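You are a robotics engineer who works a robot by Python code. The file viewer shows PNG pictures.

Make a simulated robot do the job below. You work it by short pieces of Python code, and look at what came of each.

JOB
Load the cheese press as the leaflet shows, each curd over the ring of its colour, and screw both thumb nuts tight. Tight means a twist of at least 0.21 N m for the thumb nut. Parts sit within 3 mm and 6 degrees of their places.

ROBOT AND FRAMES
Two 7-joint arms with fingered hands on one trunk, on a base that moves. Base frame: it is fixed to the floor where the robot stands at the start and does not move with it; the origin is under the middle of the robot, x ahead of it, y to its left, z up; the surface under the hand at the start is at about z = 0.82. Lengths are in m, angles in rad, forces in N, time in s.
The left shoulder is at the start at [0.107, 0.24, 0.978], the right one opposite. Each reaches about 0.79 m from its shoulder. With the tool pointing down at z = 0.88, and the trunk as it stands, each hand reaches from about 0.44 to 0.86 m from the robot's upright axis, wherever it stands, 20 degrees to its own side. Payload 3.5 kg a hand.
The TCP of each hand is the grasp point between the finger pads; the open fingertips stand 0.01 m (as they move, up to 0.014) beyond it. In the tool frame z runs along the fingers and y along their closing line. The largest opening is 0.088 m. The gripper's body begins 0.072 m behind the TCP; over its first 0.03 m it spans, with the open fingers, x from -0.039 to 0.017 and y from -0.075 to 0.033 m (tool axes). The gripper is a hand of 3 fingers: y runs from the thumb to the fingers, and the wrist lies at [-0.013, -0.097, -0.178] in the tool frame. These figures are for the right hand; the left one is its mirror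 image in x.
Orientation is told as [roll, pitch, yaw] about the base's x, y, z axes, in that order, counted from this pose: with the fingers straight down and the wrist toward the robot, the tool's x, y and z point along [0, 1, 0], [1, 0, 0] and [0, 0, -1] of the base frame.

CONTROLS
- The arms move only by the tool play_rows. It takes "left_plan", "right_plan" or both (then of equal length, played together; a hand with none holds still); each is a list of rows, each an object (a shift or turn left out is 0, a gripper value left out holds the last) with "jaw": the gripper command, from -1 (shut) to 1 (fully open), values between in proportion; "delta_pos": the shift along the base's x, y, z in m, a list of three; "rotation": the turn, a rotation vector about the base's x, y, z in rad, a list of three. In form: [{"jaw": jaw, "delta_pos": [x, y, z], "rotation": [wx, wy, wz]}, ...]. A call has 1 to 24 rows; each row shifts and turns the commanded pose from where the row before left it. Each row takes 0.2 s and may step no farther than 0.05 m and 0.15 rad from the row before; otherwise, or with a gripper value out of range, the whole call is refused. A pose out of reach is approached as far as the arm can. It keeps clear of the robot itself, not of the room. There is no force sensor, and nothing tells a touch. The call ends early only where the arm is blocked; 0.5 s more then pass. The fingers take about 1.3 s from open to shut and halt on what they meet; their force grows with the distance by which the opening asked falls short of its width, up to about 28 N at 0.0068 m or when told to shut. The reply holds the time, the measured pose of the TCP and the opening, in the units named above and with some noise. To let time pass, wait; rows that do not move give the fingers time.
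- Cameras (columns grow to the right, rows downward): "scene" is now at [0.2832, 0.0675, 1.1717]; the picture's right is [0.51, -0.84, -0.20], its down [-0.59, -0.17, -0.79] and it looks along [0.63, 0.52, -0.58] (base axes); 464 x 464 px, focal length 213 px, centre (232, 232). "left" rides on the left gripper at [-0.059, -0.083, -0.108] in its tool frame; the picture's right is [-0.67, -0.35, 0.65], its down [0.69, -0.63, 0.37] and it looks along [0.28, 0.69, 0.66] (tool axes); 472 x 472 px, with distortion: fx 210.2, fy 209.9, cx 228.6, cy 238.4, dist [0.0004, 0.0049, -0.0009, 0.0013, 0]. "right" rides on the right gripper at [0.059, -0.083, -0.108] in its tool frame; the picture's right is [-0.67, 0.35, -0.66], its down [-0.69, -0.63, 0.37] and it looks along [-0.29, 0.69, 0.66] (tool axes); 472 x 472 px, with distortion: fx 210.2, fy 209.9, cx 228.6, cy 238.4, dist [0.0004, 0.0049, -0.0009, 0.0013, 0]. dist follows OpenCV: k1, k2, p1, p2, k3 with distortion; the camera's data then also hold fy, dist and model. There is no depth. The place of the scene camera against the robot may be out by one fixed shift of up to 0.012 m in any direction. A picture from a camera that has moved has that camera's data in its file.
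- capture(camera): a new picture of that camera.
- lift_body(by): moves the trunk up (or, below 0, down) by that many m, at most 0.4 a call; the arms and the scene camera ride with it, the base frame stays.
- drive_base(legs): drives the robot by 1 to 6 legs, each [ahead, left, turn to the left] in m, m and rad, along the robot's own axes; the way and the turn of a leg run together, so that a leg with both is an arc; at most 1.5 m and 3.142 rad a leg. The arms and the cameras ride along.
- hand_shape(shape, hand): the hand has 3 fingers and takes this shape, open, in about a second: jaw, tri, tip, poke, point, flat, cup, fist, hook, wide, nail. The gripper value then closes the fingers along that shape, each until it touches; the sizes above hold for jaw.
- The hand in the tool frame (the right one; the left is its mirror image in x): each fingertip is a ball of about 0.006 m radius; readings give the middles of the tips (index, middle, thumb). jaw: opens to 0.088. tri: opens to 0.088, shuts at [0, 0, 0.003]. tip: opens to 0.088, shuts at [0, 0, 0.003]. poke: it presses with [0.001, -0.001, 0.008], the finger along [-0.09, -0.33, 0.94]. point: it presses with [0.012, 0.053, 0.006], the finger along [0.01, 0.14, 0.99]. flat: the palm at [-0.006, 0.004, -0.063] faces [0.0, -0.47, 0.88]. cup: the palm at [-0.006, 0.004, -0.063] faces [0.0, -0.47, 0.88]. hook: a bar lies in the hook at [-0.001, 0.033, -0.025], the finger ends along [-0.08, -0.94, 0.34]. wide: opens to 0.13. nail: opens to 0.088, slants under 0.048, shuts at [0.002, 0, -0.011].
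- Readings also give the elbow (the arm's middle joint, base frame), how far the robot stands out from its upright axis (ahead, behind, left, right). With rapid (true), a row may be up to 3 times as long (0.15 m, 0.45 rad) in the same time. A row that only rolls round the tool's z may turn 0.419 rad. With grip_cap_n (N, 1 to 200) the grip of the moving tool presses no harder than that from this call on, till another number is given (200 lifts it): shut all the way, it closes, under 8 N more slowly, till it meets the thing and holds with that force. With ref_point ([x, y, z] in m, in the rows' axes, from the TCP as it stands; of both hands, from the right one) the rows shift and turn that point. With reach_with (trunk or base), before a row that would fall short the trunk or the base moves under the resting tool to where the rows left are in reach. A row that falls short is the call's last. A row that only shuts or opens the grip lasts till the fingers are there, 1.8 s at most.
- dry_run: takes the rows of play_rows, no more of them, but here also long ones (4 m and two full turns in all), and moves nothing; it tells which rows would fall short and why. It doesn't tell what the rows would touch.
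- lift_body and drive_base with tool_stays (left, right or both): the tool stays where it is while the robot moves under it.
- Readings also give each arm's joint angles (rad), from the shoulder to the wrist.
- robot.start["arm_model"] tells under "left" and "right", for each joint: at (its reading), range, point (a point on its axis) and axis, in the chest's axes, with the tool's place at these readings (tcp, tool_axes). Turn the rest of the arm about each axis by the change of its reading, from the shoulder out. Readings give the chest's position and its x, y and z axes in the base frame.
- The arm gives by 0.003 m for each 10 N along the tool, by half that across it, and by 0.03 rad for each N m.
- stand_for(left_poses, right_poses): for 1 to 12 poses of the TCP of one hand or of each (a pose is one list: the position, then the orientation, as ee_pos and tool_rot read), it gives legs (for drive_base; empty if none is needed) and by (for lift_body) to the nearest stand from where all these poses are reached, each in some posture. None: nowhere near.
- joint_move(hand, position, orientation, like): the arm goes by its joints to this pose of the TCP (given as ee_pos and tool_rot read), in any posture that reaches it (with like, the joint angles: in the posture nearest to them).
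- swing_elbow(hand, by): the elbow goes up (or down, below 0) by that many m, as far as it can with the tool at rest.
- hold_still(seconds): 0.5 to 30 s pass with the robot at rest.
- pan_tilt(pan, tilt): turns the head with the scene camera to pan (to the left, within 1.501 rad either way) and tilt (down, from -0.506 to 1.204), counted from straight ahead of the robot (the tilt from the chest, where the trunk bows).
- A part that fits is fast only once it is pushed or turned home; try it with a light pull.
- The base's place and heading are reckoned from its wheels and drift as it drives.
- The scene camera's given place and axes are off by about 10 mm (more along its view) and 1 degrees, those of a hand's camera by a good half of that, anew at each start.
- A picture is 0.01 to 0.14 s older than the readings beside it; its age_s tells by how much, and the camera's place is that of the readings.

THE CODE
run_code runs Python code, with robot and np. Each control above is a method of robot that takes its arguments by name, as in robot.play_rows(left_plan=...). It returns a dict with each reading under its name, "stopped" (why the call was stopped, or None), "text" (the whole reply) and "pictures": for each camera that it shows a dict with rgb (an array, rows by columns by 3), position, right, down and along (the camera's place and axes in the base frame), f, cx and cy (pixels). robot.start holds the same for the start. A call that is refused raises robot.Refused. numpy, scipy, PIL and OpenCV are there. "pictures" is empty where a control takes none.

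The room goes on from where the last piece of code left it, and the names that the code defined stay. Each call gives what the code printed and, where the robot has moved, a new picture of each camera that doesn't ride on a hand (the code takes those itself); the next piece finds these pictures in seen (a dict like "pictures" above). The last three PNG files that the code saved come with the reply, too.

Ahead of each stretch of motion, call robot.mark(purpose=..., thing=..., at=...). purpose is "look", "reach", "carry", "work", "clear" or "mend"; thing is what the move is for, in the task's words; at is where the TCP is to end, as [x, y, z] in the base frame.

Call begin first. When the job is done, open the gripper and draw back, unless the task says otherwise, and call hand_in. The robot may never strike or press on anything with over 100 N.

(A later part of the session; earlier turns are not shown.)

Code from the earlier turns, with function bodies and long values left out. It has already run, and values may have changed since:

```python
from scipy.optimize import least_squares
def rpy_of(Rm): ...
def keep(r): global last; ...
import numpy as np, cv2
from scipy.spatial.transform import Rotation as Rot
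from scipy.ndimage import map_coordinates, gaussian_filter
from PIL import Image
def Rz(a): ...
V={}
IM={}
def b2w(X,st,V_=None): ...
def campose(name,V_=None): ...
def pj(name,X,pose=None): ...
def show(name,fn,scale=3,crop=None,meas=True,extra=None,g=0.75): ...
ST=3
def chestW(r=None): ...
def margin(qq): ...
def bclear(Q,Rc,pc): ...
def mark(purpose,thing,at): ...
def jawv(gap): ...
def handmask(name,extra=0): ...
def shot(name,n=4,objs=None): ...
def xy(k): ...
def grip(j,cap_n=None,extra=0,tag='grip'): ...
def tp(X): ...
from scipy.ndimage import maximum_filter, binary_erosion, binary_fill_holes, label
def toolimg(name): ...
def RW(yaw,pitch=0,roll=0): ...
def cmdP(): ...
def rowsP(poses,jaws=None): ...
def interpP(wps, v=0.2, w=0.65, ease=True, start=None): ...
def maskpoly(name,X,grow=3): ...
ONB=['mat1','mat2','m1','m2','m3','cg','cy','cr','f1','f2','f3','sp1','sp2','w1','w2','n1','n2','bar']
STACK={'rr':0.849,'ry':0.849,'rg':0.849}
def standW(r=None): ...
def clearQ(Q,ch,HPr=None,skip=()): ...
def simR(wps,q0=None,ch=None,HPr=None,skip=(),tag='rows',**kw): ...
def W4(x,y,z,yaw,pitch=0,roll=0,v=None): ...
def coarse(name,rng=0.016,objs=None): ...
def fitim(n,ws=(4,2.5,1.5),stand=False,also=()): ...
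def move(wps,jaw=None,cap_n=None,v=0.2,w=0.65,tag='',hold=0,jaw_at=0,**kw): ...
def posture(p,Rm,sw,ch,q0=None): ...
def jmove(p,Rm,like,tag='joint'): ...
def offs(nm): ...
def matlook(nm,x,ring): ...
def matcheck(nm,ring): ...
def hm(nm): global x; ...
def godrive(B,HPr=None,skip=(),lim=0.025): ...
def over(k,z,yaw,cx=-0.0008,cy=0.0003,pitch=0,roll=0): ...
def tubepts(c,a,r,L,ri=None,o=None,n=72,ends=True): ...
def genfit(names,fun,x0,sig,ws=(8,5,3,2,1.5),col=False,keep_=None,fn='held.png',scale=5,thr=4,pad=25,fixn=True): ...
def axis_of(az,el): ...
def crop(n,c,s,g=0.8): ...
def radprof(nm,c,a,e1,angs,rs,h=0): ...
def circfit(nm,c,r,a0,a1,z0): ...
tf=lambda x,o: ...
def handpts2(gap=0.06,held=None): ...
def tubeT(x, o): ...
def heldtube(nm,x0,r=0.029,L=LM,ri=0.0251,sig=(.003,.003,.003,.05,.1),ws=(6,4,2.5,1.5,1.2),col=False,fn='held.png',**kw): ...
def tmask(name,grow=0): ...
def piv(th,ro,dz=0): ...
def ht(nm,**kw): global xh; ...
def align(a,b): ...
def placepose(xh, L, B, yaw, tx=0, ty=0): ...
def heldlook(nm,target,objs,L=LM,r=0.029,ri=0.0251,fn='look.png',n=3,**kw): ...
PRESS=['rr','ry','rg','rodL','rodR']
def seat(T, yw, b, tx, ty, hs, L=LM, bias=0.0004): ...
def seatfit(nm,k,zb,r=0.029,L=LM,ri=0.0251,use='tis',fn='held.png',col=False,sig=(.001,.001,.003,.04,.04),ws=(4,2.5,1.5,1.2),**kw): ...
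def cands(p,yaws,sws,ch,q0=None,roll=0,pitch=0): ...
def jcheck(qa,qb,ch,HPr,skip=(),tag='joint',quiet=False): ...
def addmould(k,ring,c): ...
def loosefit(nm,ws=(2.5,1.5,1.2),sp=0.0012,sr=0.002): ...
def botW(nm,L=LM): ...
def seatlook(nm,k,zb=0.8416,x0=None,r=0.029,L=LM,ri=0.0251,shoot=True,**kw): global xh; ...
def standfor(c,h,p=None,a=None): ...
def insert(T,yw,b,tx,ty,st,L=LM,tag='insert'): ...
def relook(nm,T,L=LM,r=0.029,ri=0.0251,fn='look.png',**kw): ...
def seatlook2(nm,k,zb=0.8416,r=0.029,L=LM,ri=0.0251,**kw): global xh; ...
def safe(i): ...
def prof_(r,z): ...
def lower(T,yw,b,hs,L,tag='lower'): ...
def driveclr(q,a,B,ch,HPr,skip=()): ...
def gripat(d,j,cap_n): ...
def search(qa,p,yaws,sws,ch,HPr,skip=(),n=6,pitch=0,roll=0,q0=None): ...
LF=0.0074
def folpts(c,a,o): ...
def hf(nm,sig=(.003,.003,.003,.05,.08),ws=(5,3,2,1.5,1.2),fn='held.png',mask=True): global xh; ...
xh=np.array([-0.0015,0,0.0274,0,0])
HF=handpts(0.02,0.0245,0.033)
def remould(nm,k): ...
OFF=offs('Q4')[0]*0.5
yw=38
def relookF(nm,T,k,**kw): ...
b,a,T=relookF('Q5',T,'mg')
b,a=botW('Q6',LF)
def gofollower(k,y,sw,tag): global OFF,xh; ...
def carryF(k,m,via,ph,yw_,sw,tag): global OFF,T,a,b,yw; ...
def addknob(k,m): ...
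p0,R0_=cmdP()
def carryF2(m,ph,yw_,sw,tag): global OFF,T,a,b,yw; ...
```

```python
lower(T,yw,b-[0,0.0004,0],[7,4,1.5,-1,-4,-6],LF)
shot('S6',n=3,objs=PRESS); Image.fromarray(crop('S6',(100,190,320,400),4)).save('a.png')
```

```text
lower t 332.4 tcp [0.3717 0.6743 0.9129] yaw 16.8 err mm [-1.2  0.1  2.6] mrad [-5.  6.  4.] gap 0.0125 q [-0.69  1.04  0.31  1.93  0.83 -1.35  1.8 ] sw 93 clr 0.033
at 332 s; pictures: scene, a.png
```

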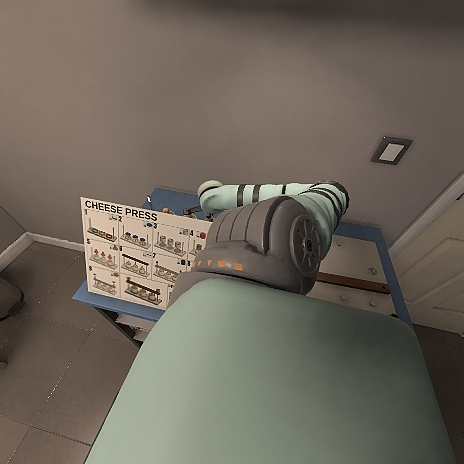

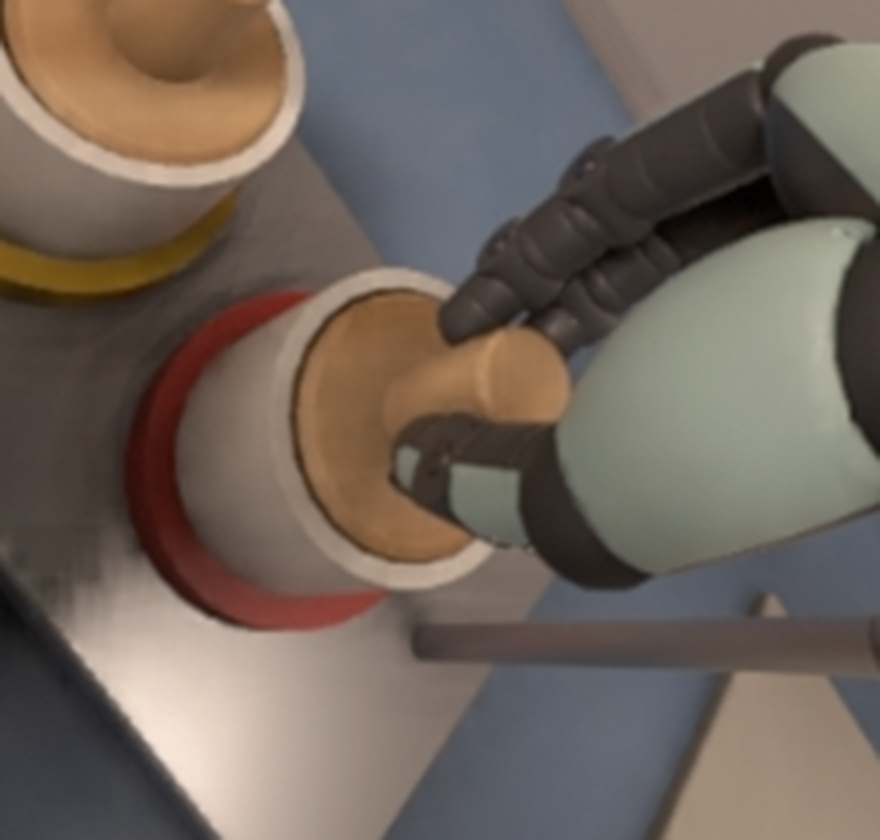

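```python
mark('clear','follower',(0.37,0.68,1.012))
grip(jawv(0.04),10); STACK['rr']=0.922; addknob('fr','mr'); V['pk_z1']=0.9215
shot('S7',n=3,objs=PRESS); Image.fromarray(crop('S7',(100,190,320,400),4)).save('a.png')
ch=chestW(); print(standW())
for nm_,p,ys in [('bar',(0.2715,0.1885,0.84),(1,)),('bar up',(0.2715,0.1885,0.92),(1,)),('sp2',(0.173,0.046,0.845),(-90,-60,-30)),('w2',(0.341,0.063,0.83),(-60,-30,0))]:
  for y in ys:
    for s in (110,130,150,170):
        q_,ok=posture(p,RW(y),s,ch,q0=[-0.76,0.02,1.39,1.8,0.82,-1.36,0.92]); print(nm_,y,s,ok,q_.round(2),round(margin(q_),2))
for z in (0.93,1.0):
  for s in (60,70,80,90):
    q_,ok=posture((0.373,0.756,z),RW(1.5),s,ch); print('press',z,s,ok,q_.round(2),round(margin(q_),2),clearQ(q_[None],ch,handpts2(0.035))[0].round(3))
Image.fromarray(np.vstack([np.hstack([crop('N1',(230,365,310,425),10,0.6),crop('M1',(5,160,85,220),10,0.6)]),np.hstack([crop('O1',(140,290,220,350),10,0.6),crop('P1',(140,345,220,405),10,0.6)])])).save('b.png')
```

```text
grip t 333.9 tcp [0.3727 0.6739 0.9095] yaw 16.8 err mm [-0.3 -0.4 -0.8] mrad [-3.  6.  4.] gap 0.039 q [-0.69  1.04  0.31  1.93  0.82 -1.35  1.8 ] sw 93 clr 0.033 
   tips [[0.0045, 0.0255, 0.0029], [-0.009, 0.0261, 0.0033], [-0.0005, -0.0266, 0.003]]
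[-0.2516  0.4932 87.7295]
bar 1 110 True [-0.96 -0.2   1.27  1.6   1.34 -0.86 -0.15] 0.2
bar 1 130 True [-0.68 -0.23  1.67  1.6   1.31 -1.14 -0.24] 0.17
bar 1 150 True [-0.42 -0.15  2.06  1.59  1.25 -1.4  -0.33] 0.25
bar 1 170 True [-0.22 -0.    2.39  1.59  1.16 -1.63 -0.44] 0.17
bar up 1 110 True [-1.08 -0.22  1.32  1.81  1.41 -1.04  0.05] 0.07
bar up 1 130 True [-0.78 -0.24  1.71  1.81  1.4  -1.36 -0.01] 0.16
bar up 1 150 True [-0.5  -0.15  2.08  1.8   1.37 -1.66 -0.07] 0.25
bar up 1 170 True [-0.28  0.02  2.4   1.79  1.31 -1.93 -0.15] 0.17
sp2 -90 110 True [-0.97 -0.21  1.34  1.52  0.67 -1.41  1.82] 0.19
sp2 -90 130 True [-0.7  -0.22  1.74  1.53  0.54 -1.47  1.58] 0.18
sp2 -90 150 True [-0.46 -0.13  2.12  1.52  0.39 -1.48  1.31] 0.27
sp2 -90 170 True [-0.28  0.02  2.45  1.51  0.22 -1.44  1.03] 0.12
sp2 -60 110 True [-0.96 -0.32  1.43  1.53  0.74 -0.99  1.04] 0.08
sp2 -60 130 True [-0.68 -0.3   1.86  1.53  0.72 -1.12  0.78] 0.1
sp2 -60 150 True [-0.44 -0.19  2.25  1.52  0.67 -1.23  0.54] 0.21
sp2 -60 170 True [-0.28 -0.01  2.58  1.51  0.57 -1.31  0.29] -0.01
sp2 -30 110 True [-0.97 -0.32  1.51  1.38  1.29 -0.82  0.02] 0.08
sp2 -30 130 True [-0.71 -0.29  1.93  1.38  1.22 -1.06 -0.09] 0.12
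sp2 -30 150 True [-0.51 -0.17  2.32  1.37  1.13 -1.27 -0.2 ] 0.23
sp2 -30 170 True [-0.38  0.    2.65  1.36  1.   -1.45 -0.33] -0.08
w2 -60 110 True [-0.92  0.2   1.23  1.1   0.7  -0.99  1.3 ] 0.24
w2 -60 130 True [-0.74  0.17  1.56  1.1   0.58 -1.07  1.09] 0.41
w2 -60 150 True [-0.57  0.2   1.89  1.1   0.44 -1.12  0.87] 0.58
w2 -60 170 True [-0.42  0.28  2.2   1.09  0.28 -1.13  0.64] 0.36
w2 -30 110 True [-0.93  0.17  1.3   1.01  1.14 -0.71  0.29] 0.22
w2 -30 130 True [-0.77  0.15  1.64  1.01  1.02 -0.87  0.16] 0.38
w2 -30 150 True [-0.62  0.19  1.97  1.    0.89 -1.01  0.01] 0.53
w2 -30 170 True [-0.48  0.28  2.29  1.    0.74 -1.12 -0.15] 0.27
w2 0 110 True [-0.93  0.31  1.35  0.63  1.93 -0.9  -0.82] 0.22
w2 0 130 True [-0.83  0.3   1.69  0.63  1.65 -1.03 -0.78] 0.32
w2 0 150 True [-0.73  0.33  2.02  0.63  1.38 -1.16 -0.79] 0.42
w2 0 170 True [-0.65  0.4   2.35  0.63  1.13 -1.27 -0.83] 0.21
press 0.93 60 True [ 0.07  1.67 -0.72  1.81  1.17 -1.34  2.52] 0.49 [0.035]
press 0.93 70 True [-0.15  1.55 -0.39  1.79  1.16 -1.47  2.45] 0.55 [0.035]
press 0.93 80 True [-0.24  1.43 -0.2   1.79  1.13 -1.58  2.38] 0.62 [0.035]
press 0.93 90 True [-0.27  1.29 -0.06  1.78  1.09 -1.69  2.31] 0.69 [0.035]
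press 1.0 60 True [-0.37  1.81 -0.16  1.89  1.35 -1.4   2.45] 0.55 [0.059]
press 1.0 70 True [-0.43  1.67 -0.    1.88  1.34 -1.55  2.41] 0.59 [0.059]
press 1.0 80 True [-0.41  1.53  0.09  1.88  1.32 -1.69  2.37] 0.63 [0.059]
press 1.0 90 True [-0.37  1.4   0.16  1.89  1.29 -1.82  2.33] 0.63 [0.059]
at 334 s; pictures: scene, a.png, b.png
```

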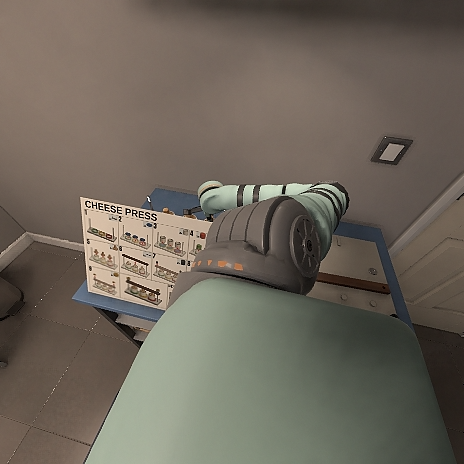

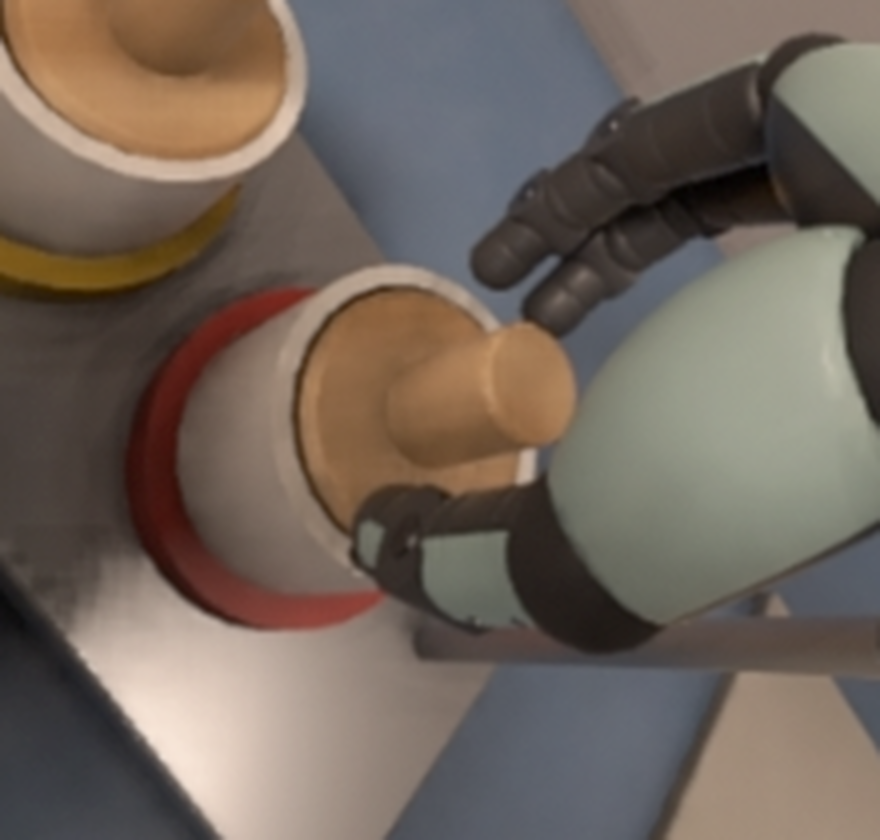

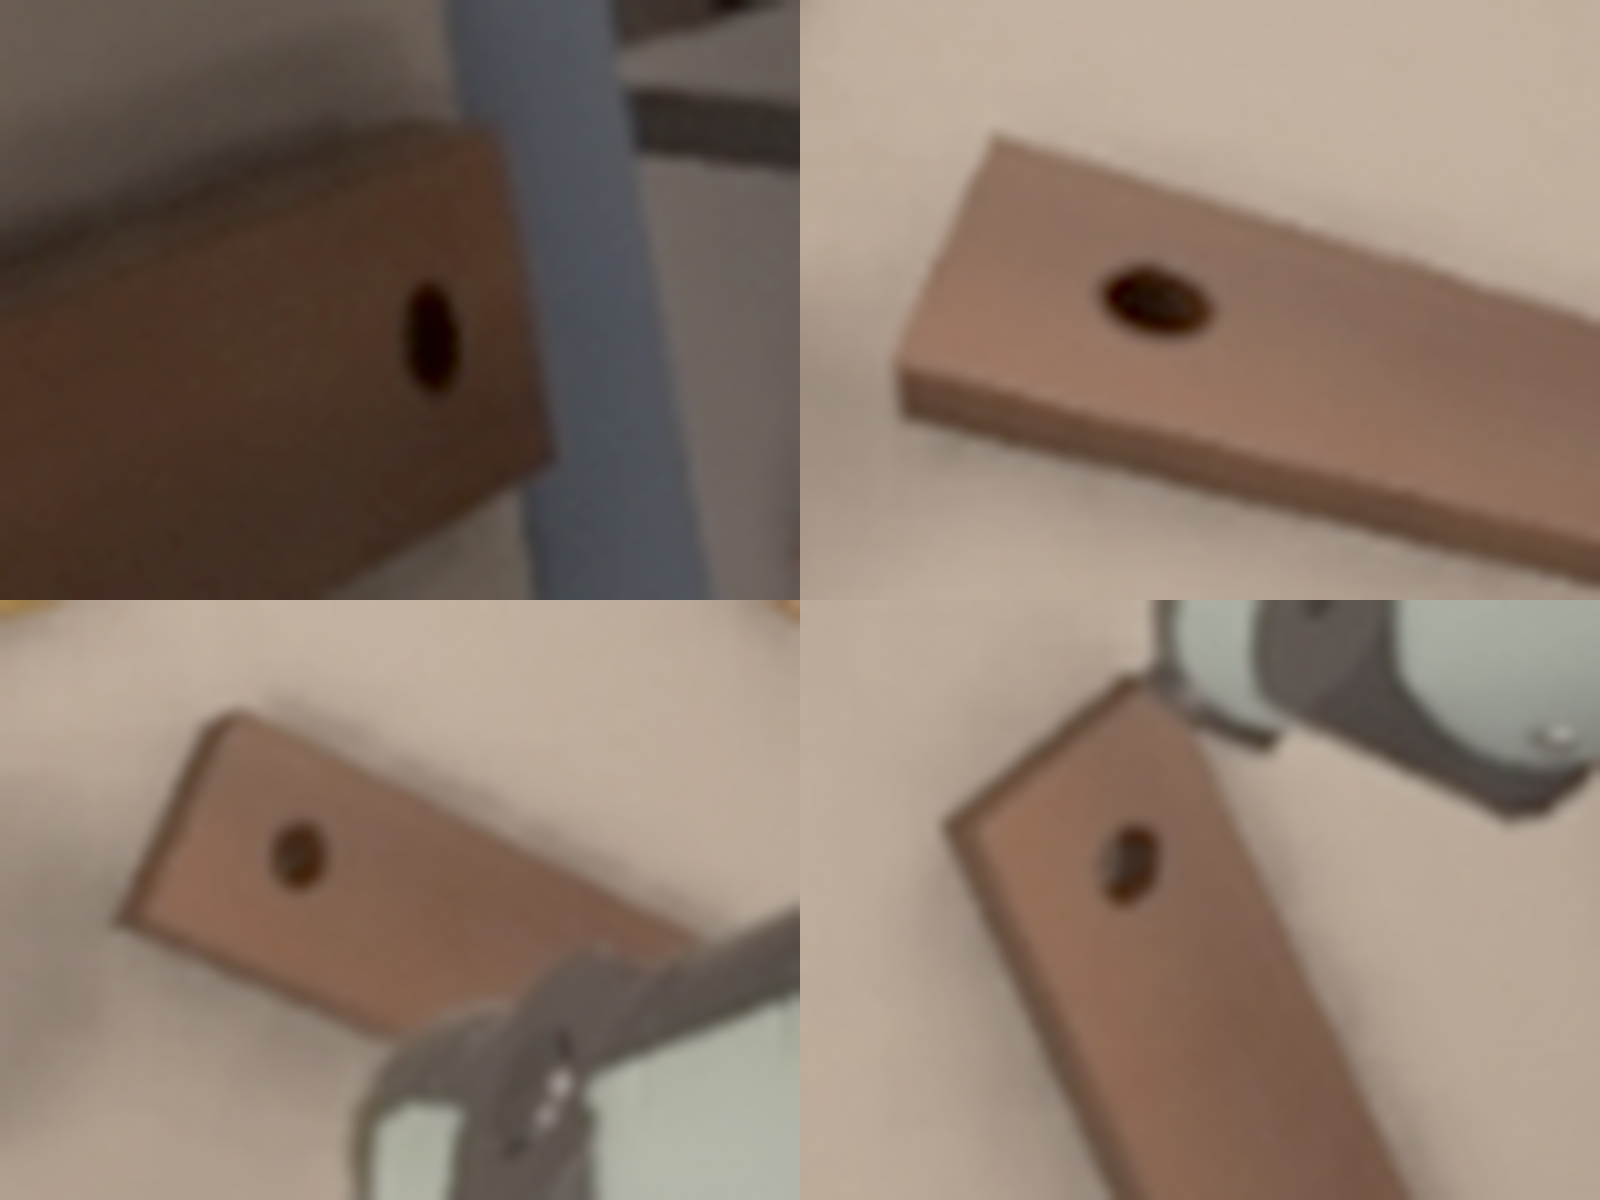

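```python
BD=dict(L=0.32,W=0.032,T=0.0115,H=0.2808,r=0.0045)
def barpts(c,Rb,o,D=None,vis=None):
    # c: middle of the top face; Rb columns: across, along, up
    D=D or BD; l,w,t=D['L']/2,D['W']/2,D['T']; ol=(o-c)@Rb if vis is None else vis; P=[];T=[];K=[]
    def seg(k,a,b,n):
        a=np.array(a,float);b=np.array(b,float); s=(np.arange(n)+.5)/n; P.append(a+np.outer(s,b-a)); T.append(np.tile((b-a)/np.linalg.norm(b-a),(n,1))); K.extend([k]*n)
    for s in (-1,1):
        seg('e' if ol[0]*s<w else 'f',[s*w,-l+.003,0],[s*w,l-.003,0],70)
        if ol[0]*s>w+0.02: seg('b',[s*w,-l+.003,-t],[s*w,l-.003,-t],50)
        seg('n',[-w+.002,s*l,0],[w-.002,s*l,0],12)
        if ol[1]*s>l+0.03: seg('m',[-w+.002,s*l,-t],[w-.002,s*l,-t],12)
        an=np.linspace(0,2*np.pi,25)[:-1]; P.append(np.c_[D['r']*np.cos(an),s*D['H']/2+D['r']*np.sin(an),0*an]); T.append(np.c_[-np.sin(an),np.cos(an),0*an]); K.extend(['L' if s>0 else 'R']*24)
    return c+np.vstack(P)@Rb.T,np.vstack(T)@Rb.T,np.array(K)
c0=np.array([0.2715,0.1885,0.841]); nms=['M1','O1','P1','N1','R1']
for n in nms: handmask(n)
def fb(x,o): return barpts(x[:3],Rz(x[3]),o,dict(L=x[4],W=x[5],T=x[6],H=x[7],r=x[8]),vis=(o-c0))
xb=genfit(nms,fb,np.r_[c0,0.018,0.32,0.032,0.0115,0.2805,0.0045],[.002,.003,.002,.01,.01,.003,.003,.002,.001],ws=(5,3,2,1.5),thr=3)
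for q_ in ([-0.42,-0.15,2.06,1.59,1.25,-1.4,-0.33],[-0.55,-0.2,1.87,1.6,1.28,-1.27,-0.28]):
    c_,W_=bclear(np.array([q_]),*ch); print(np.round(W_[0],3),c_)
print(last['right_elbow'],b2w(last['right_elbow'],ST))
```

```text
fit [0.271  0.1873 0.8391 0.0173 0.3205 0.0347 0.0082 0.2815 0.0045] sd [0.0002 0.0006 0.0005 0.0022 0.0014 0.0005 0.0013 0.0012 0.0004] n 754 res 0.42
[[-0.076  0.503  1.278]
 [-0.01   0.492  1.28 ]
 [-0.027  0.458  1.198]
 [-0.044  0.359  1.01 ]
 [ 0.023  0.293  0.995]
 [ 0.176  0.175  1.017]
 [ 0.209  0.175  0.973]] [0.1944]
[[-0.076  0.503  1.278]
 [-0.01   0.49   1.281]
 [-0.033  0.448  1.205]
 [-0.063  0.333  1.028]
 [ 0.009  0.273  1.009]
 [ 0.176  0.174  1.02 ]
 [ 0.209  0.174  0.976]] [0.2148]
[0.5451, 0.4081, 1.1758] [0.235  0.3618 1.1758]
at 334 s; pictures: held.png
```

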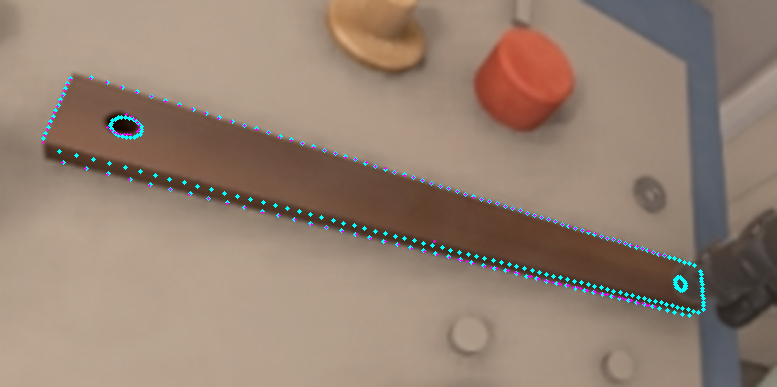

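```python
for n in nms: loosefit(n,(4,2.5,1.5),sp=0.003,sr=0.004)
xb=genfit(nms,fb,np.r_[c0,0.018,0.32,0.032,0.012,0.2805,0.0045],[.002,.003,.002,.01,.01,.003,.003,.002,.001],ws=(2.5,2,1.5,1.2),thr=3)
for n in nms:
    x_=genfit([n],fb,xb,[.002,.003,.0003,.01,.003,.002,.003,.002,.001],ws=(2,1.5,1.2),thr=3,fn=None)
```

```text
{'M1': (425, 0.15)}
{'O1': (480, 0.2)}
{'P1': (672, 0.24)}
{'N1': (410, 0.32)}
{'R1': (234, 0.22)}
fit [0.2706 0.1889 0.8419 0.0193 0.3162 0.0318 0.0126 0.2804 0.0046] sd [0.0002 0.0005 0.0004 0.0018 0.0011 0.0004 0.0009 0.001  0.0003] n 769 res 0.14
fit [0.2706 0.1889 0.8419 0.0197 0.3162 0.0319 0.0126 0.2805 0.0047] sd [0.0003 0.0008 0.0003 0.0019 0.0017 0.0004 0.0008 0.0016 0.0003] n 207 res 0.07
fit [0.2705 0.189  0.8419 0.0194 0.3163 0.032  0.0127 0.2806 0.0045] sd [0.0003 0.0005 0.0003 0.0018 0.001  0.0005 0.0015 0.0009 0.0003] n 166 res 0.1
fit [0.2708 0.1888 0.8419 0.0192 0.3164 0.032  0.0127 0.2803 0.0046] sd [0.0003 0.0009 0.0003 0.0029 0.0017 0.0003 0.001  0.0016 0.0003] n 138 res 0.06
fit [0.2708 0.1891 0.8419 0.0225 0.316  0.0316 0.0138 0.2805 0.0047] sd [0.0002 0.0009 0.0003 0.0017 0.0018 0.0002 0.0006 0.0017 0.0002] n 121 res 0.06
fit [0.27   0.1887 0.8419 0.0174 0.3163 0.0317 0.0144 0.2805 0.0046] sd [0.0001 0.001  0.0003 0.0011 0.002  0.0003 0.0006 0.0017 0.0003] n 152 res 0.11
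at 334 s; pictures: held.png
```

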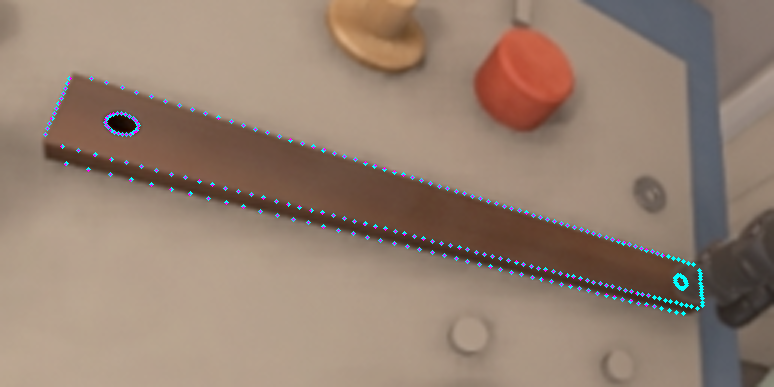

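```python
BD=dict(L=0.3162,W=0.032,T=0.0122,H=0.2808,r=0.0046); CB=np.array([0.2706,0.1889,0.842]); YB=1.1
p0,R0_=cmdP(); ch=chestW(); H=handpts2(0.052)
barH=np.array([[x_,y_,0.008] for x_ in np.linspace(-0.158,0.158,17) for y_ in (-0.016,0.016)]); HB=handpts2(0.03,barH)
qe=simR([(p0+[0,0.0,0.025],R0_),W4(0.372,0.675,1.012,12)],HPr=H,skip=('rr',))
qs=[-0.76,0.02,1.39,1.8,0.82,-1.36,0.92]
o1=search(qe,np.r_[CB[:2],0.89],(YB,),(135,142,150),ch,H,q0=qs)
qg=o1[0][3]; q1=simR([W4(*CB[:2],0.841,YB)],q0=qg,HPr=H,skip=('bar',))
ONB.remove('bar')
for via in [(0.29,0.22,1.0),(0.32,0.3,1.03),(0.35,0.42,1.04)]:
    q2=simR([W4(*CB[:2],0.9,YB),W4(*via,YB)],q0=q1,HPr=HB)
    o2=search(q2,(0.373,0.756,1.03),(1.5,),(70,80,90),ch,HB)
ONB.append('bar')
```

```text
rows leaf 0.039 obj 0.022 (end 0.061) margin 0.34 j1 sw 93>93 [-0.81  1.16  0.6   2.09  1.16 -1.66  1.96]
   1.1 150 6.21 {'leaf': 0.055, 'obj': 0.039, 'wall': 0.113, 'tilt': 11.176, 'dev': 0.156, 'dq': 2.133, 'len': 0.649, 'mg': 0.243} [-0.46 -0.16  2.08  1.74  1.32 -1.56 -0.17]
   1.1 142 4.91 {'leaf': 0.055, 'obj': 0.039, 'wall': 0.124, 'tilt': 10.371, 'dev': 0.133, 'dq': 2.102, 'len': 0.612, 'mg': 0.197} [-0.57 -0.2   1.93  1.74  1.34 -1.45 -0.14]
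   1.1 135 4.02 {'leaf': 0.055, 'obj': 0.039, 'wall': 0.134, 'tilt': 10.094, 'dev': 0.114, 'dq': 2.075, 'len': 0.584, 'mg': 0.169} [-0.66 -0.23  1.8   1.74  1.35 -1.35 -0.11]
rows leaf 0.190 obj 0.099 (end 0.099) margin 0.25 j2 sw 150>151 [-0.4  -0.14  2.1   1.6   1.25 -1.44 -0.34]
rows leaf 0.193 obj 0.032 (end 0.149) margin 0.25 j2 sw 151>148 [-0.6  -0.09  2.02  2.01  1.49 -1.88  0.28]
   1.5 90 8.37 {'leaf': 0.074, 'obj': 0.047, 'wall': 0.144, 'tilt': 18.193, 'dev': 0.093, 'dq': 2.051, 'len': 0.603, 'mg': 0.601} [-0.42  1.44  0.27  1.91  1.38 -1.88  2.34]
   1.5 80 8.33 {'leaf': 0.074, 'obj': 0.047, 'wall': 0.138, 'tilt': 18.549, 'dev': 0.106, 'dq': 2.081, 'len': 0.631, 'mg': 0.606} [-0.51  1.57  0.24  1.91  1.4  -1.73  2.37]
   1.5 70 8.28 {'leaf': 0.074, 'obj': 0.047, 'wall': 0.131, 'tilt': 18.772, 'dev': 0.124, 'dq': 2.107, 'len': 0.663, 'mg': 0.533} [-0.62  1.71  0.24  1.9   1.42 -1.57  2.39]
rows leaf 0.157 obj 0.032 (end 0.166) margin 0.25 j2 sw 151>150 [-0.56  0.01  1.89  2.2   1.45 -2.05  0.63]
   1.5 90 8.63 {'leaf': 0.074, 'obj': 0.047, 'wall': 0.163, 'tilt': 15.982, 'dev': 0.071, 'dq': 1.71, 'len': 0.511, 'mg': 0.601} [-0.42  1.44  0.27  1.91  1.38 -1.88  2.34]
   1.5 80 8.59 {'leaf': 0.074, 'obj': 0.047, 'wall': 0.16, 'tilt': 16.601, 'dev': 0.084, 'dq': 1.741, 'len': 0.538, 'mg': 0.606} [-0.51  1.57  0.24  1.91  1.4  -1.73  2.37]
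   1.5 70 8.55 {'leaf': 0.074, 'obj': 0.047, 'wall': 0.155, 'tilt': 17.025, 'dev': 0.1, 'dq': 1.767, 'len': 0.564, 'mg': 0.533} [-0.62  1.71  0.24  1.9   1.42 -1.57  2.39]
rows leaf -0.041 obj 0.032 (end 0.066) margin 0.20 j4 sw 151>-149 [ 0.39  0.45  2.13  2.32  0.89 -2.58  0.27]
   1.5 90 -19.34 {'leaf': -0.057, 'obj': 0.047, 'wall': 0.119, 'tilt': 30.154, 'dev': 0.26, 'dq': 2.061, 'len': 0.74, 'mg': 0.601} [-0.42  1.44  0.27  1.91  1.38 -1.88  2.34]
   1.5 80 -20.34 {'leaf': -0.058, 'obj': 0.047, 'wall': 0.115, 'tilt': 33.713, 'dev': 0.283, 'dq': 2.092, 'len': 0.8, 'mg': 0.606} [-0.51  1.57  0.24  1.91  1.4  -1.73  2.37]
   1.5 70 -21.55 {'leaf': -0.06, 'obj': 0.047, 'wall': 0.112, 'tilt': 37.119, 'dev': 0.306, 'dq': 2.118, 'len': 0.859, 'mg': 0.533} [-0.62  1.71  0.24  1.9   1.42 -1.57  2.39]
at 334 s; pictures: none, as the robot has not moved
```

```python
move([(p0+[0,0.0,0.025],R0_,0.12),W4(0.372,0.675,1.012,12)],jaw=jawv(0.052),jaw_at=2,v=0.2,tag='up')
shot('T0',n=4,objs=PRESS)
ch=chestW(); ph=np.r_[CB[:2],0.885]; qb,ok=posture(ph,RW(YB),147,ch,qs); i=jcheck(last['right_joint angles'],qb,ch,H); i['obj']+=0.0; safe(i)
mark('reach','bar',(*CB[:2],0.841)); jmove(ph,RW(YB),qb)
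shot('T1',n=4); fitim('T1',(6,4,2.5,1.5),True); print(standW(),offs('T1')); show('T1','look.png',2,extra=barpts(CB,Rz(np.radians(YB)),campose('T1')[0])[0])
```

```text
up t 335.2 tcp [0.3689 0.6777 1.0121] yaw 12.1 err mm [-3.1  2.7  0.1] mrad [-0. -1. -2.] gap 0.0499 q [-0.83  1.16  0.61  2.1   1.15 -1.66  1.96] sw 93 clr 0.054 
joint leaf 0.054 obj 0.034 wall 0.116 tilt 11 len 0.64 dev 0.150 dq 2.14 zmin 0.885 zmax 1.057 margin 0.22 [-0.5  -0.18  2.02  1.72  1.32 -1.5  -0.18]
joint t 338.8 tcp [0.2698 0.1884 0.8853] yaw 0.9 err mm [-0.8 -0.5  0.3] mrad [-4.  2.  3.] gap 0.0501 q [-0.22  0.05  2.45  1.69  1.22 -1.83 -0.31] sw 173 clr 0.130 
{'T1': (61, 0.17)}
[-0.2487  0.4993 87.0785] (array([-0.0009, -0.0012,  0.0003]), array([ 0.0023, -0.0033, -0.0025]))
at 339 s; pictures: scene, look.png
```

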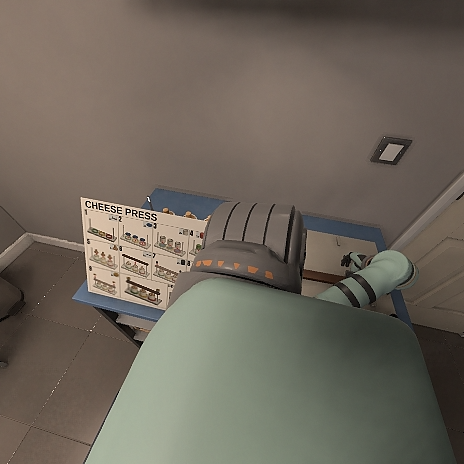

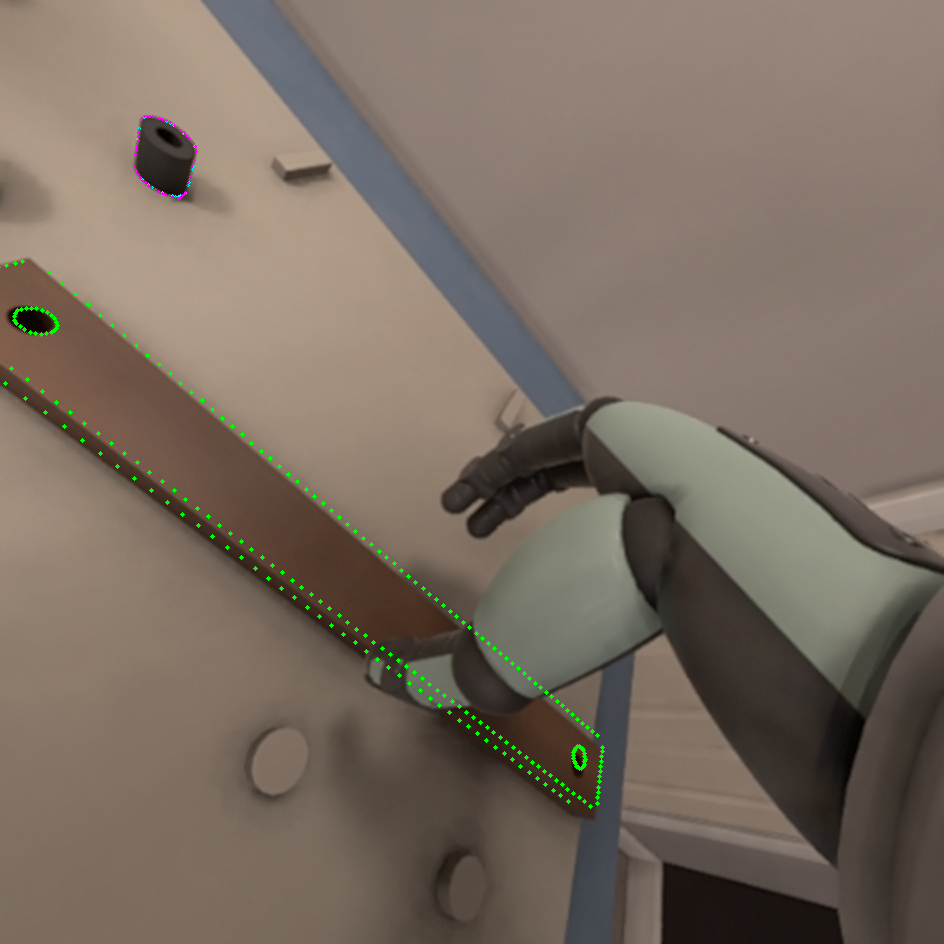

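```python
def restand(nm):
    for i in range(6): V[f'i{nm}_{i}']=0.0
    coarse(nm,0.009); fitim(nm,(6,4,2.5,1.5),True); print(standW())
restand('T0')
for i in range(6): V[f'iT1_{i}']=0.0
MT=np.array([[0,1,0],[1,0,0],[0,0,-1.]])   # bar axes (across, along, up) in tool axes
def barT(x): return x[:3],Rot.from_rotvec(x[3:]).as_matrix()@MT
def barW(nm,x=None):
    pt,Rt=toolimg(nm); c,Rb=barT(xb if x is None else x); return pt+Rt@c,Rt@Rb
def hb(nm,sig=(.003,.003,.003,.03,.03,.05),ws=(4,2.5,1.5,1.2),fn='held.png',thr=3,**kw):
    global xb
    tmask(nm,1); m=IM[nm]['mask']; handmask(nm); 
    ov=np.zeros((472,472),np.uint8); r=IM[nm]['r']
    for t in tp(np.array(r['right_fingertips'][:2])): cv2.line(ov,tuple(int(v) for v in t),(300,218),1,26)
    IM[nm]['mask']=m|(ov>0); c_,R_=barW(nm); vis=(campose(nm)[0]-c_)@R_
    xb=genfit([nm],lambda x,o:barpts(*barW(nm,x),o,vis=vis),xb,sig,ws=ws,fn=fn,thr=thr,**kw)
    print('  bar in tool mm',(xb[:3]*1000).round(1),'deg',np.degrees(xb[3:]).round(2))
    c_,R_=barW(nm); maskpoly(nm,barpts(c_,R_,campose(nm)[0],vis=vis)[0],3); m=IM[nm]['mask']; handmask(nm); IM[nm]['mask']|=m
pt,Rt=toolimg('T1'); xb=np.r_[(CB-pt)@Rt,Rot.from_matrix(Rt.T@Rz(np.radians(YB))@MT.T).as_rotvec()]; print(xb)
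hb('T1',sig=(.003,.003,.002,.004,.004,.02),ws=(3,2,1.5,1.2)); c_,R_=barW('T1'); print(c_,np.degrees(Rot.from_matrix(R_).as_rotvec()),offs('T1'))
```

```text
coarse -7.5 -0.0 4.41
{'T0': (462, 0.32)}
[-0.2539  0.4935 87.6453]
[ 0.0015  0.0035  0.0434  0.0034 -0.0023 -0.004 ]
fit [ 0.0017  0.0034  0.0433  0.0034 -0.0035 -0.003 ] sd [0.0005 0.0002 0.0003 0.004  0.0036 0.002 ] n 91 res 0.17
  bar in tool mm [ 1.7  3.4 43.3] deg [ 0.19 -0.2  -0.17]
[0.2705 0.1891 0.8421] [-0.0679 -0.0012  1.0441] (array([-0.0009, -0.0012,  0.0003]), array([ 0.0024, -0.0033, -0.0025]))
at 339 s; pictures: held.png
```

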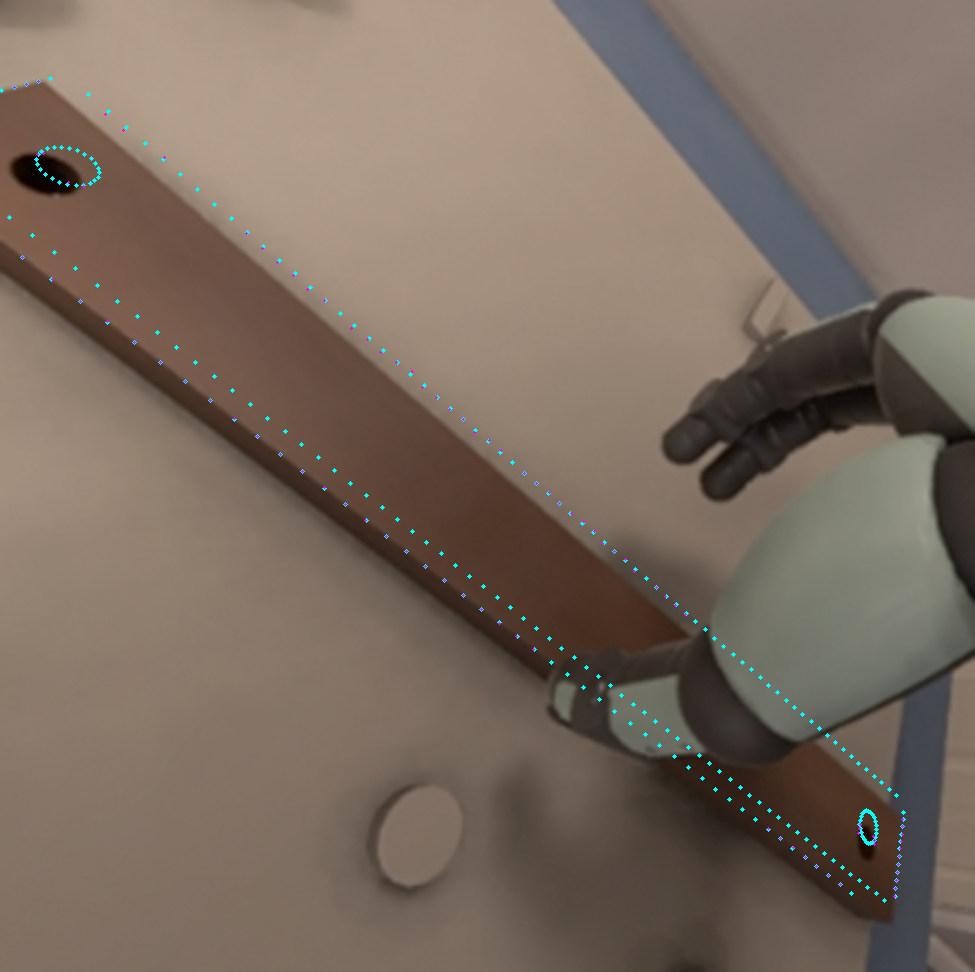

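```python
def holesW(c,Rb): return np.array([c+Rb[:,1]*BD['H']/2,c-Rb[:,1]*BD['H']/2])
def darkblob(nm,u,R=16):
    g=gaussian_filter(IM[nm]['p']['rgb'].astype(float).mean(2),0.6); u0=np.round(u).astype(int); x0,y0=max(0,u0[0]-R),max(0,u0[1]-R); s=g[y0:u0[1]+R+1,x0:u0[0]+R+1]
    rgb=IM[nm]['p']['rgb'][y0:u0[1]+R+1,x0:u0[0]+R+1].astype(float); br=(rgb[...,0]>1.35*rgb[...,2]+3)&(s>s.min()+6); th=(np.median(s[br])+s.min())/2 if br.sum()>10 else (np.median(s)+s.min())/2
    lab,n=label(s<th); j=np.unravel_index(s.argmin(),s.shape); yy,xx=np.where(lab==lab[j]); return np.array([xx.mean()+x0,yy.mean()+y0]),len(xx)
def hbinit(nm,sig=(.005,.005,.003,.02,.02,.05),R=(16,10)):
    global xb
    u=pj(nm,holesW(*barW(nm))); m=[darkblob(nm,a_,r_) for a_,r_ in zip(u,R)]; print('holes',u.round(1).tolist(),[(a_.round(1).tolist(),n) for a_,n in m]); m=np.array([a_ for a_,n in m]); x0=xb.copy()
    xb=least_squares(lambda x:np.r_[(pj(nm,holesW(*barW(nm,x)))-m).ravel()/0.3,(x-x0)/sig],x0,x_scale=sig).x
hbinit('T1',sig=(.005,.005,.002,.004,.004,.02)); hb('T1',sig=(.003,.003,.002,.004,.004,.02),ws=(2,1.5,1.2)); c_,R_=barW('T1'); print(c_,np.degrees(Rot.from_matrix(R_).as_rotvec()),offs('T1'))
```

```text
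holes [[22.5, 156.9], [289.0, 377.2]] [([15.2, 159.8], 228), ([288.2, 382.5], 49)]
fit [ 0.0017 -0.0013  0.0432  0.0044 -0.0031 -0.0019] sd [0.0005 0.0002 0.0003 0.0039 0.0034 0.002 ] n 188 res 0.15
  bar in tool mm [ 1.7 -1.3 43.2] deg [ 0.25 -0.18 -0.11]
[0.2658 0.189  0.8422] [-0.0483  0.0566  0.9836] (array([-0.0009, -0.0012,  0.0003]), array([ 0.0024, -0.0033, -0.0025]))
at 339 s; pictures: held.png
```

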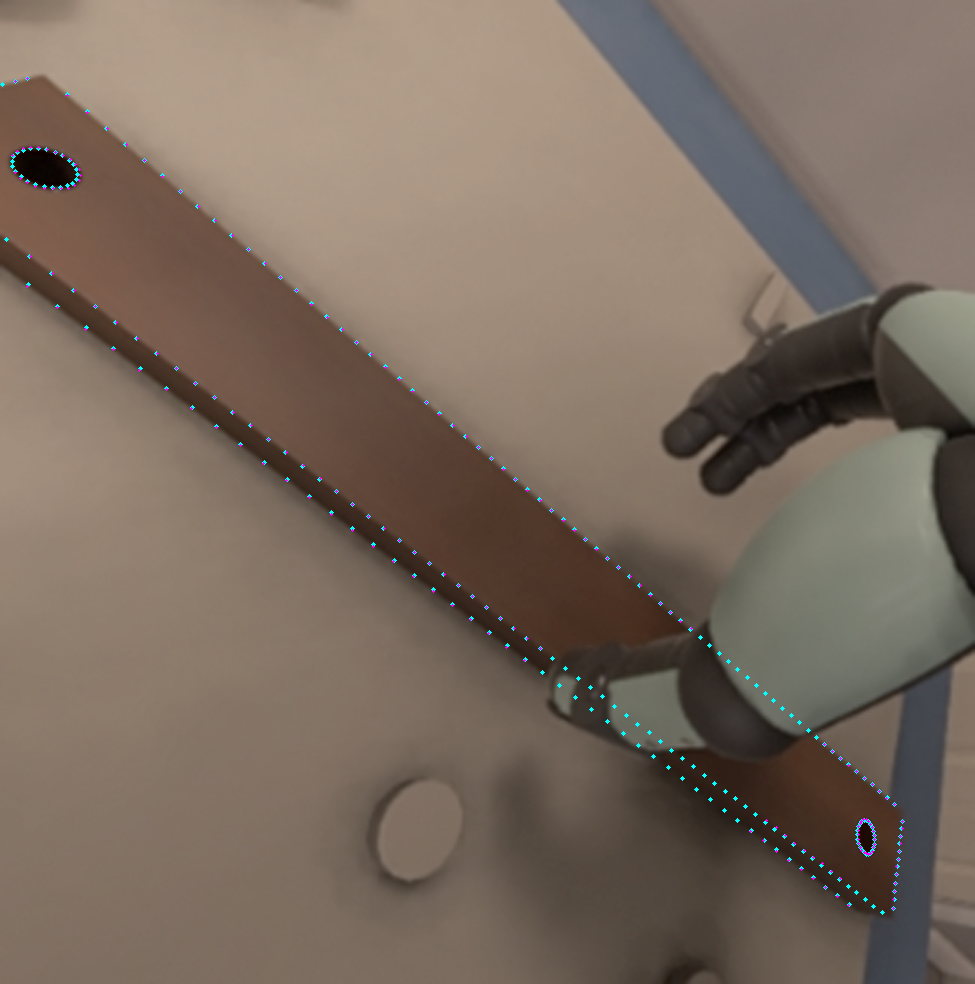

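```python
p0,R0_=cmdP(); xd=np.array([-0.0008,-0.001,-0.0012]); p2=p0+R0_@(xb[:3]-xd); print(p2-p0)
wps=[(p2+[0,0,0.018],R0_,0.08),(p2,R0_,0.05)]; rows=rowsP(interpP(wps)); print(robot.dry_run(right_plan=rows)['text'][:300]); simR(wps,HPr=H,skip=('bar',))
move(wps,tag='down')
shot('T2',n=3); xb[:3]=xd; hbinit('T2',sig=(.003,.003,.002,.004,.004,.01)); hb('T2',sig=(.003,.003,.002,.004,.004,.02),ws=(2,1.5,1.2)); print(last['right_fingertips'])
```

```text
[-0.0003  0.0025 -0.0444]
every row is in reach
right fingertips at the last pose, as now bent (base frame): [[0.661, 0.274, 0.838], [0.667, 0.261, 0.838], [0.603, 0.247, 0.838]]
rows leaf 0.150 obj 0.102 (end 0.102) margin 0.25 j3 sw 164>164 [-0.26 -0.05  2.32  1.6   1.19 -1.58 -0.41]
down t 340.2 tcp [0.2671 0.1913 0.8402] yaw 0.8 err mm [-0.4  0.4 -0.4] mrad [-4.  2.  3.] gap 0.0501 q [-0.19  0.04  2.45  1.58  1.14 -1.67 -0.47] sw 173 clr 0.122 
holes [[16.4, 105.9], [333.9, 389.0]] [([17.1, 106.8], 367), ([334.9, 390.1], 53)]
fit [-0.002  -0.0011 -0.0015  0.0056 -0.0029 -0.0023] sd [0.0005 0.0002 0.0003 0.0037 0.003  0.0023] n 198 res 0.16
  bar in tool mm [-2.  -1.1 -1.5] deg [ 0.32 -0.17 -0.13]
[[0.0055, 0.0311, 0.0031], [-0.0084, 0.0325, 0.0029], [-0.0007, -0.0332, 0.0032]]
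at 340 s; pictures: scene, held.png
```

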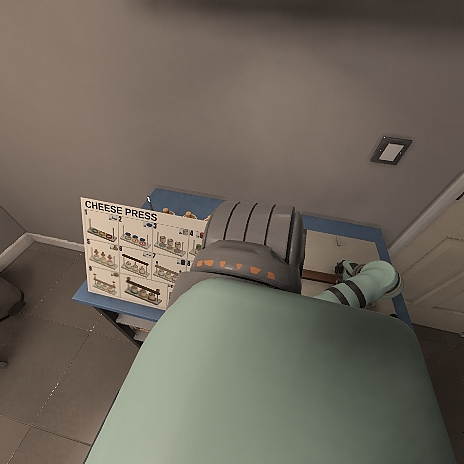

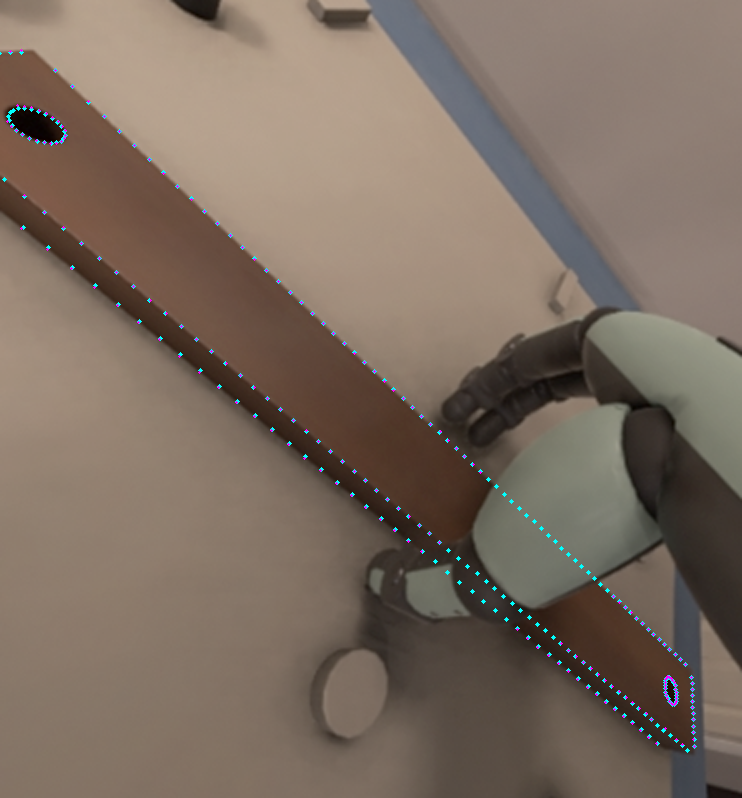

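```python
gripat([-0.001,0,0],-1,10)
shot('T3',n=3); xb[0]+=0.001; hbinit('T3',sig=(.003,.003,.002,.01,.004,.03)); hb('T3',ws=(2,1.5,1.2),fn=None)
assert abs(xb[2]+0.0015)<0.0015
ONB.remove('bar'); mark('carry','bar',(*xy('ry'),0.932))
p0,R0_=cmdP(); move([(p0+[0,0,0.008],R0_,0.03),(p0+[0,0,0.035],R0_,0.08)],tag='lift'); print(last['right_fingertips'])
shot('T4',n=3); hbinit('T4',sig=(.002,.002,.002,.01,.05,.05),R=(24,14)); hb('T4',ws=(3,2,1.5,1.2))
```

```text
grip t 342.2 tcp [0.2677 0.1898 0.8412] yaw 0.8 err mm [ 0.2 -0.1  0.6] mrad [-4.  2.  3.] gap 0.0283 q [-0.21  0.03  2.43  1.57  1.15 -1.66 -0.46] sw 172 clr 0.128 
   tips [[0.0048, 0.0194, 0.0026], [-0.0101, 0.0184, 0.003], [0.0006, -0.0214, 0.0019]]
holes [[16.4, 105.7], [334.4, 389.3]] [([20.6, 102.8], 327), ([333.0, 390.7], 57)]
fit [-0.0007 -0.0005 -0.0015  0.031   0.0036  0.0111] sd [0.0008 0.0002 0.0003 0.0101 0.0049 0.0034] n 187 res 0.17
  bar in tool mm [-0.7 -0.5 -1.5] deg [1.78 0.21 0.63]
lift t 343.5 tcp [0.2686 0.1907 0.8762] yaw 0.8 err mm [1.  0.7 0.6] mrad [-4.  2.  3.] gap 0.0272 q [-0.24  0.02  2.41  1.67  1.21 -1.77 -0.33] sw 170 clr 0.137 
[[0.0048, 0.0194, 0.0026], [-0.0087, 0.0193, 0.0048], [0.0006, -0.0214, 0.0019]]
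holes [[21.5, 102.9], [333.1, 390.6]] [([13.3, 99.9], 389), ([328.8, 386.8], 55)]
fit [-0.0017 -0.0009 -0.0011  0.0357  0.0305 -0.0142] sd [0.0006 0.0002 0.0003 0.01   0.0041 0.003 ] n 169 res 0.16
  bar in tool mm [-1.7 -0.9 -1.1] deg [ 2.04  1.75 -0.81]
at 344 s; pictures: scene, held.png
```

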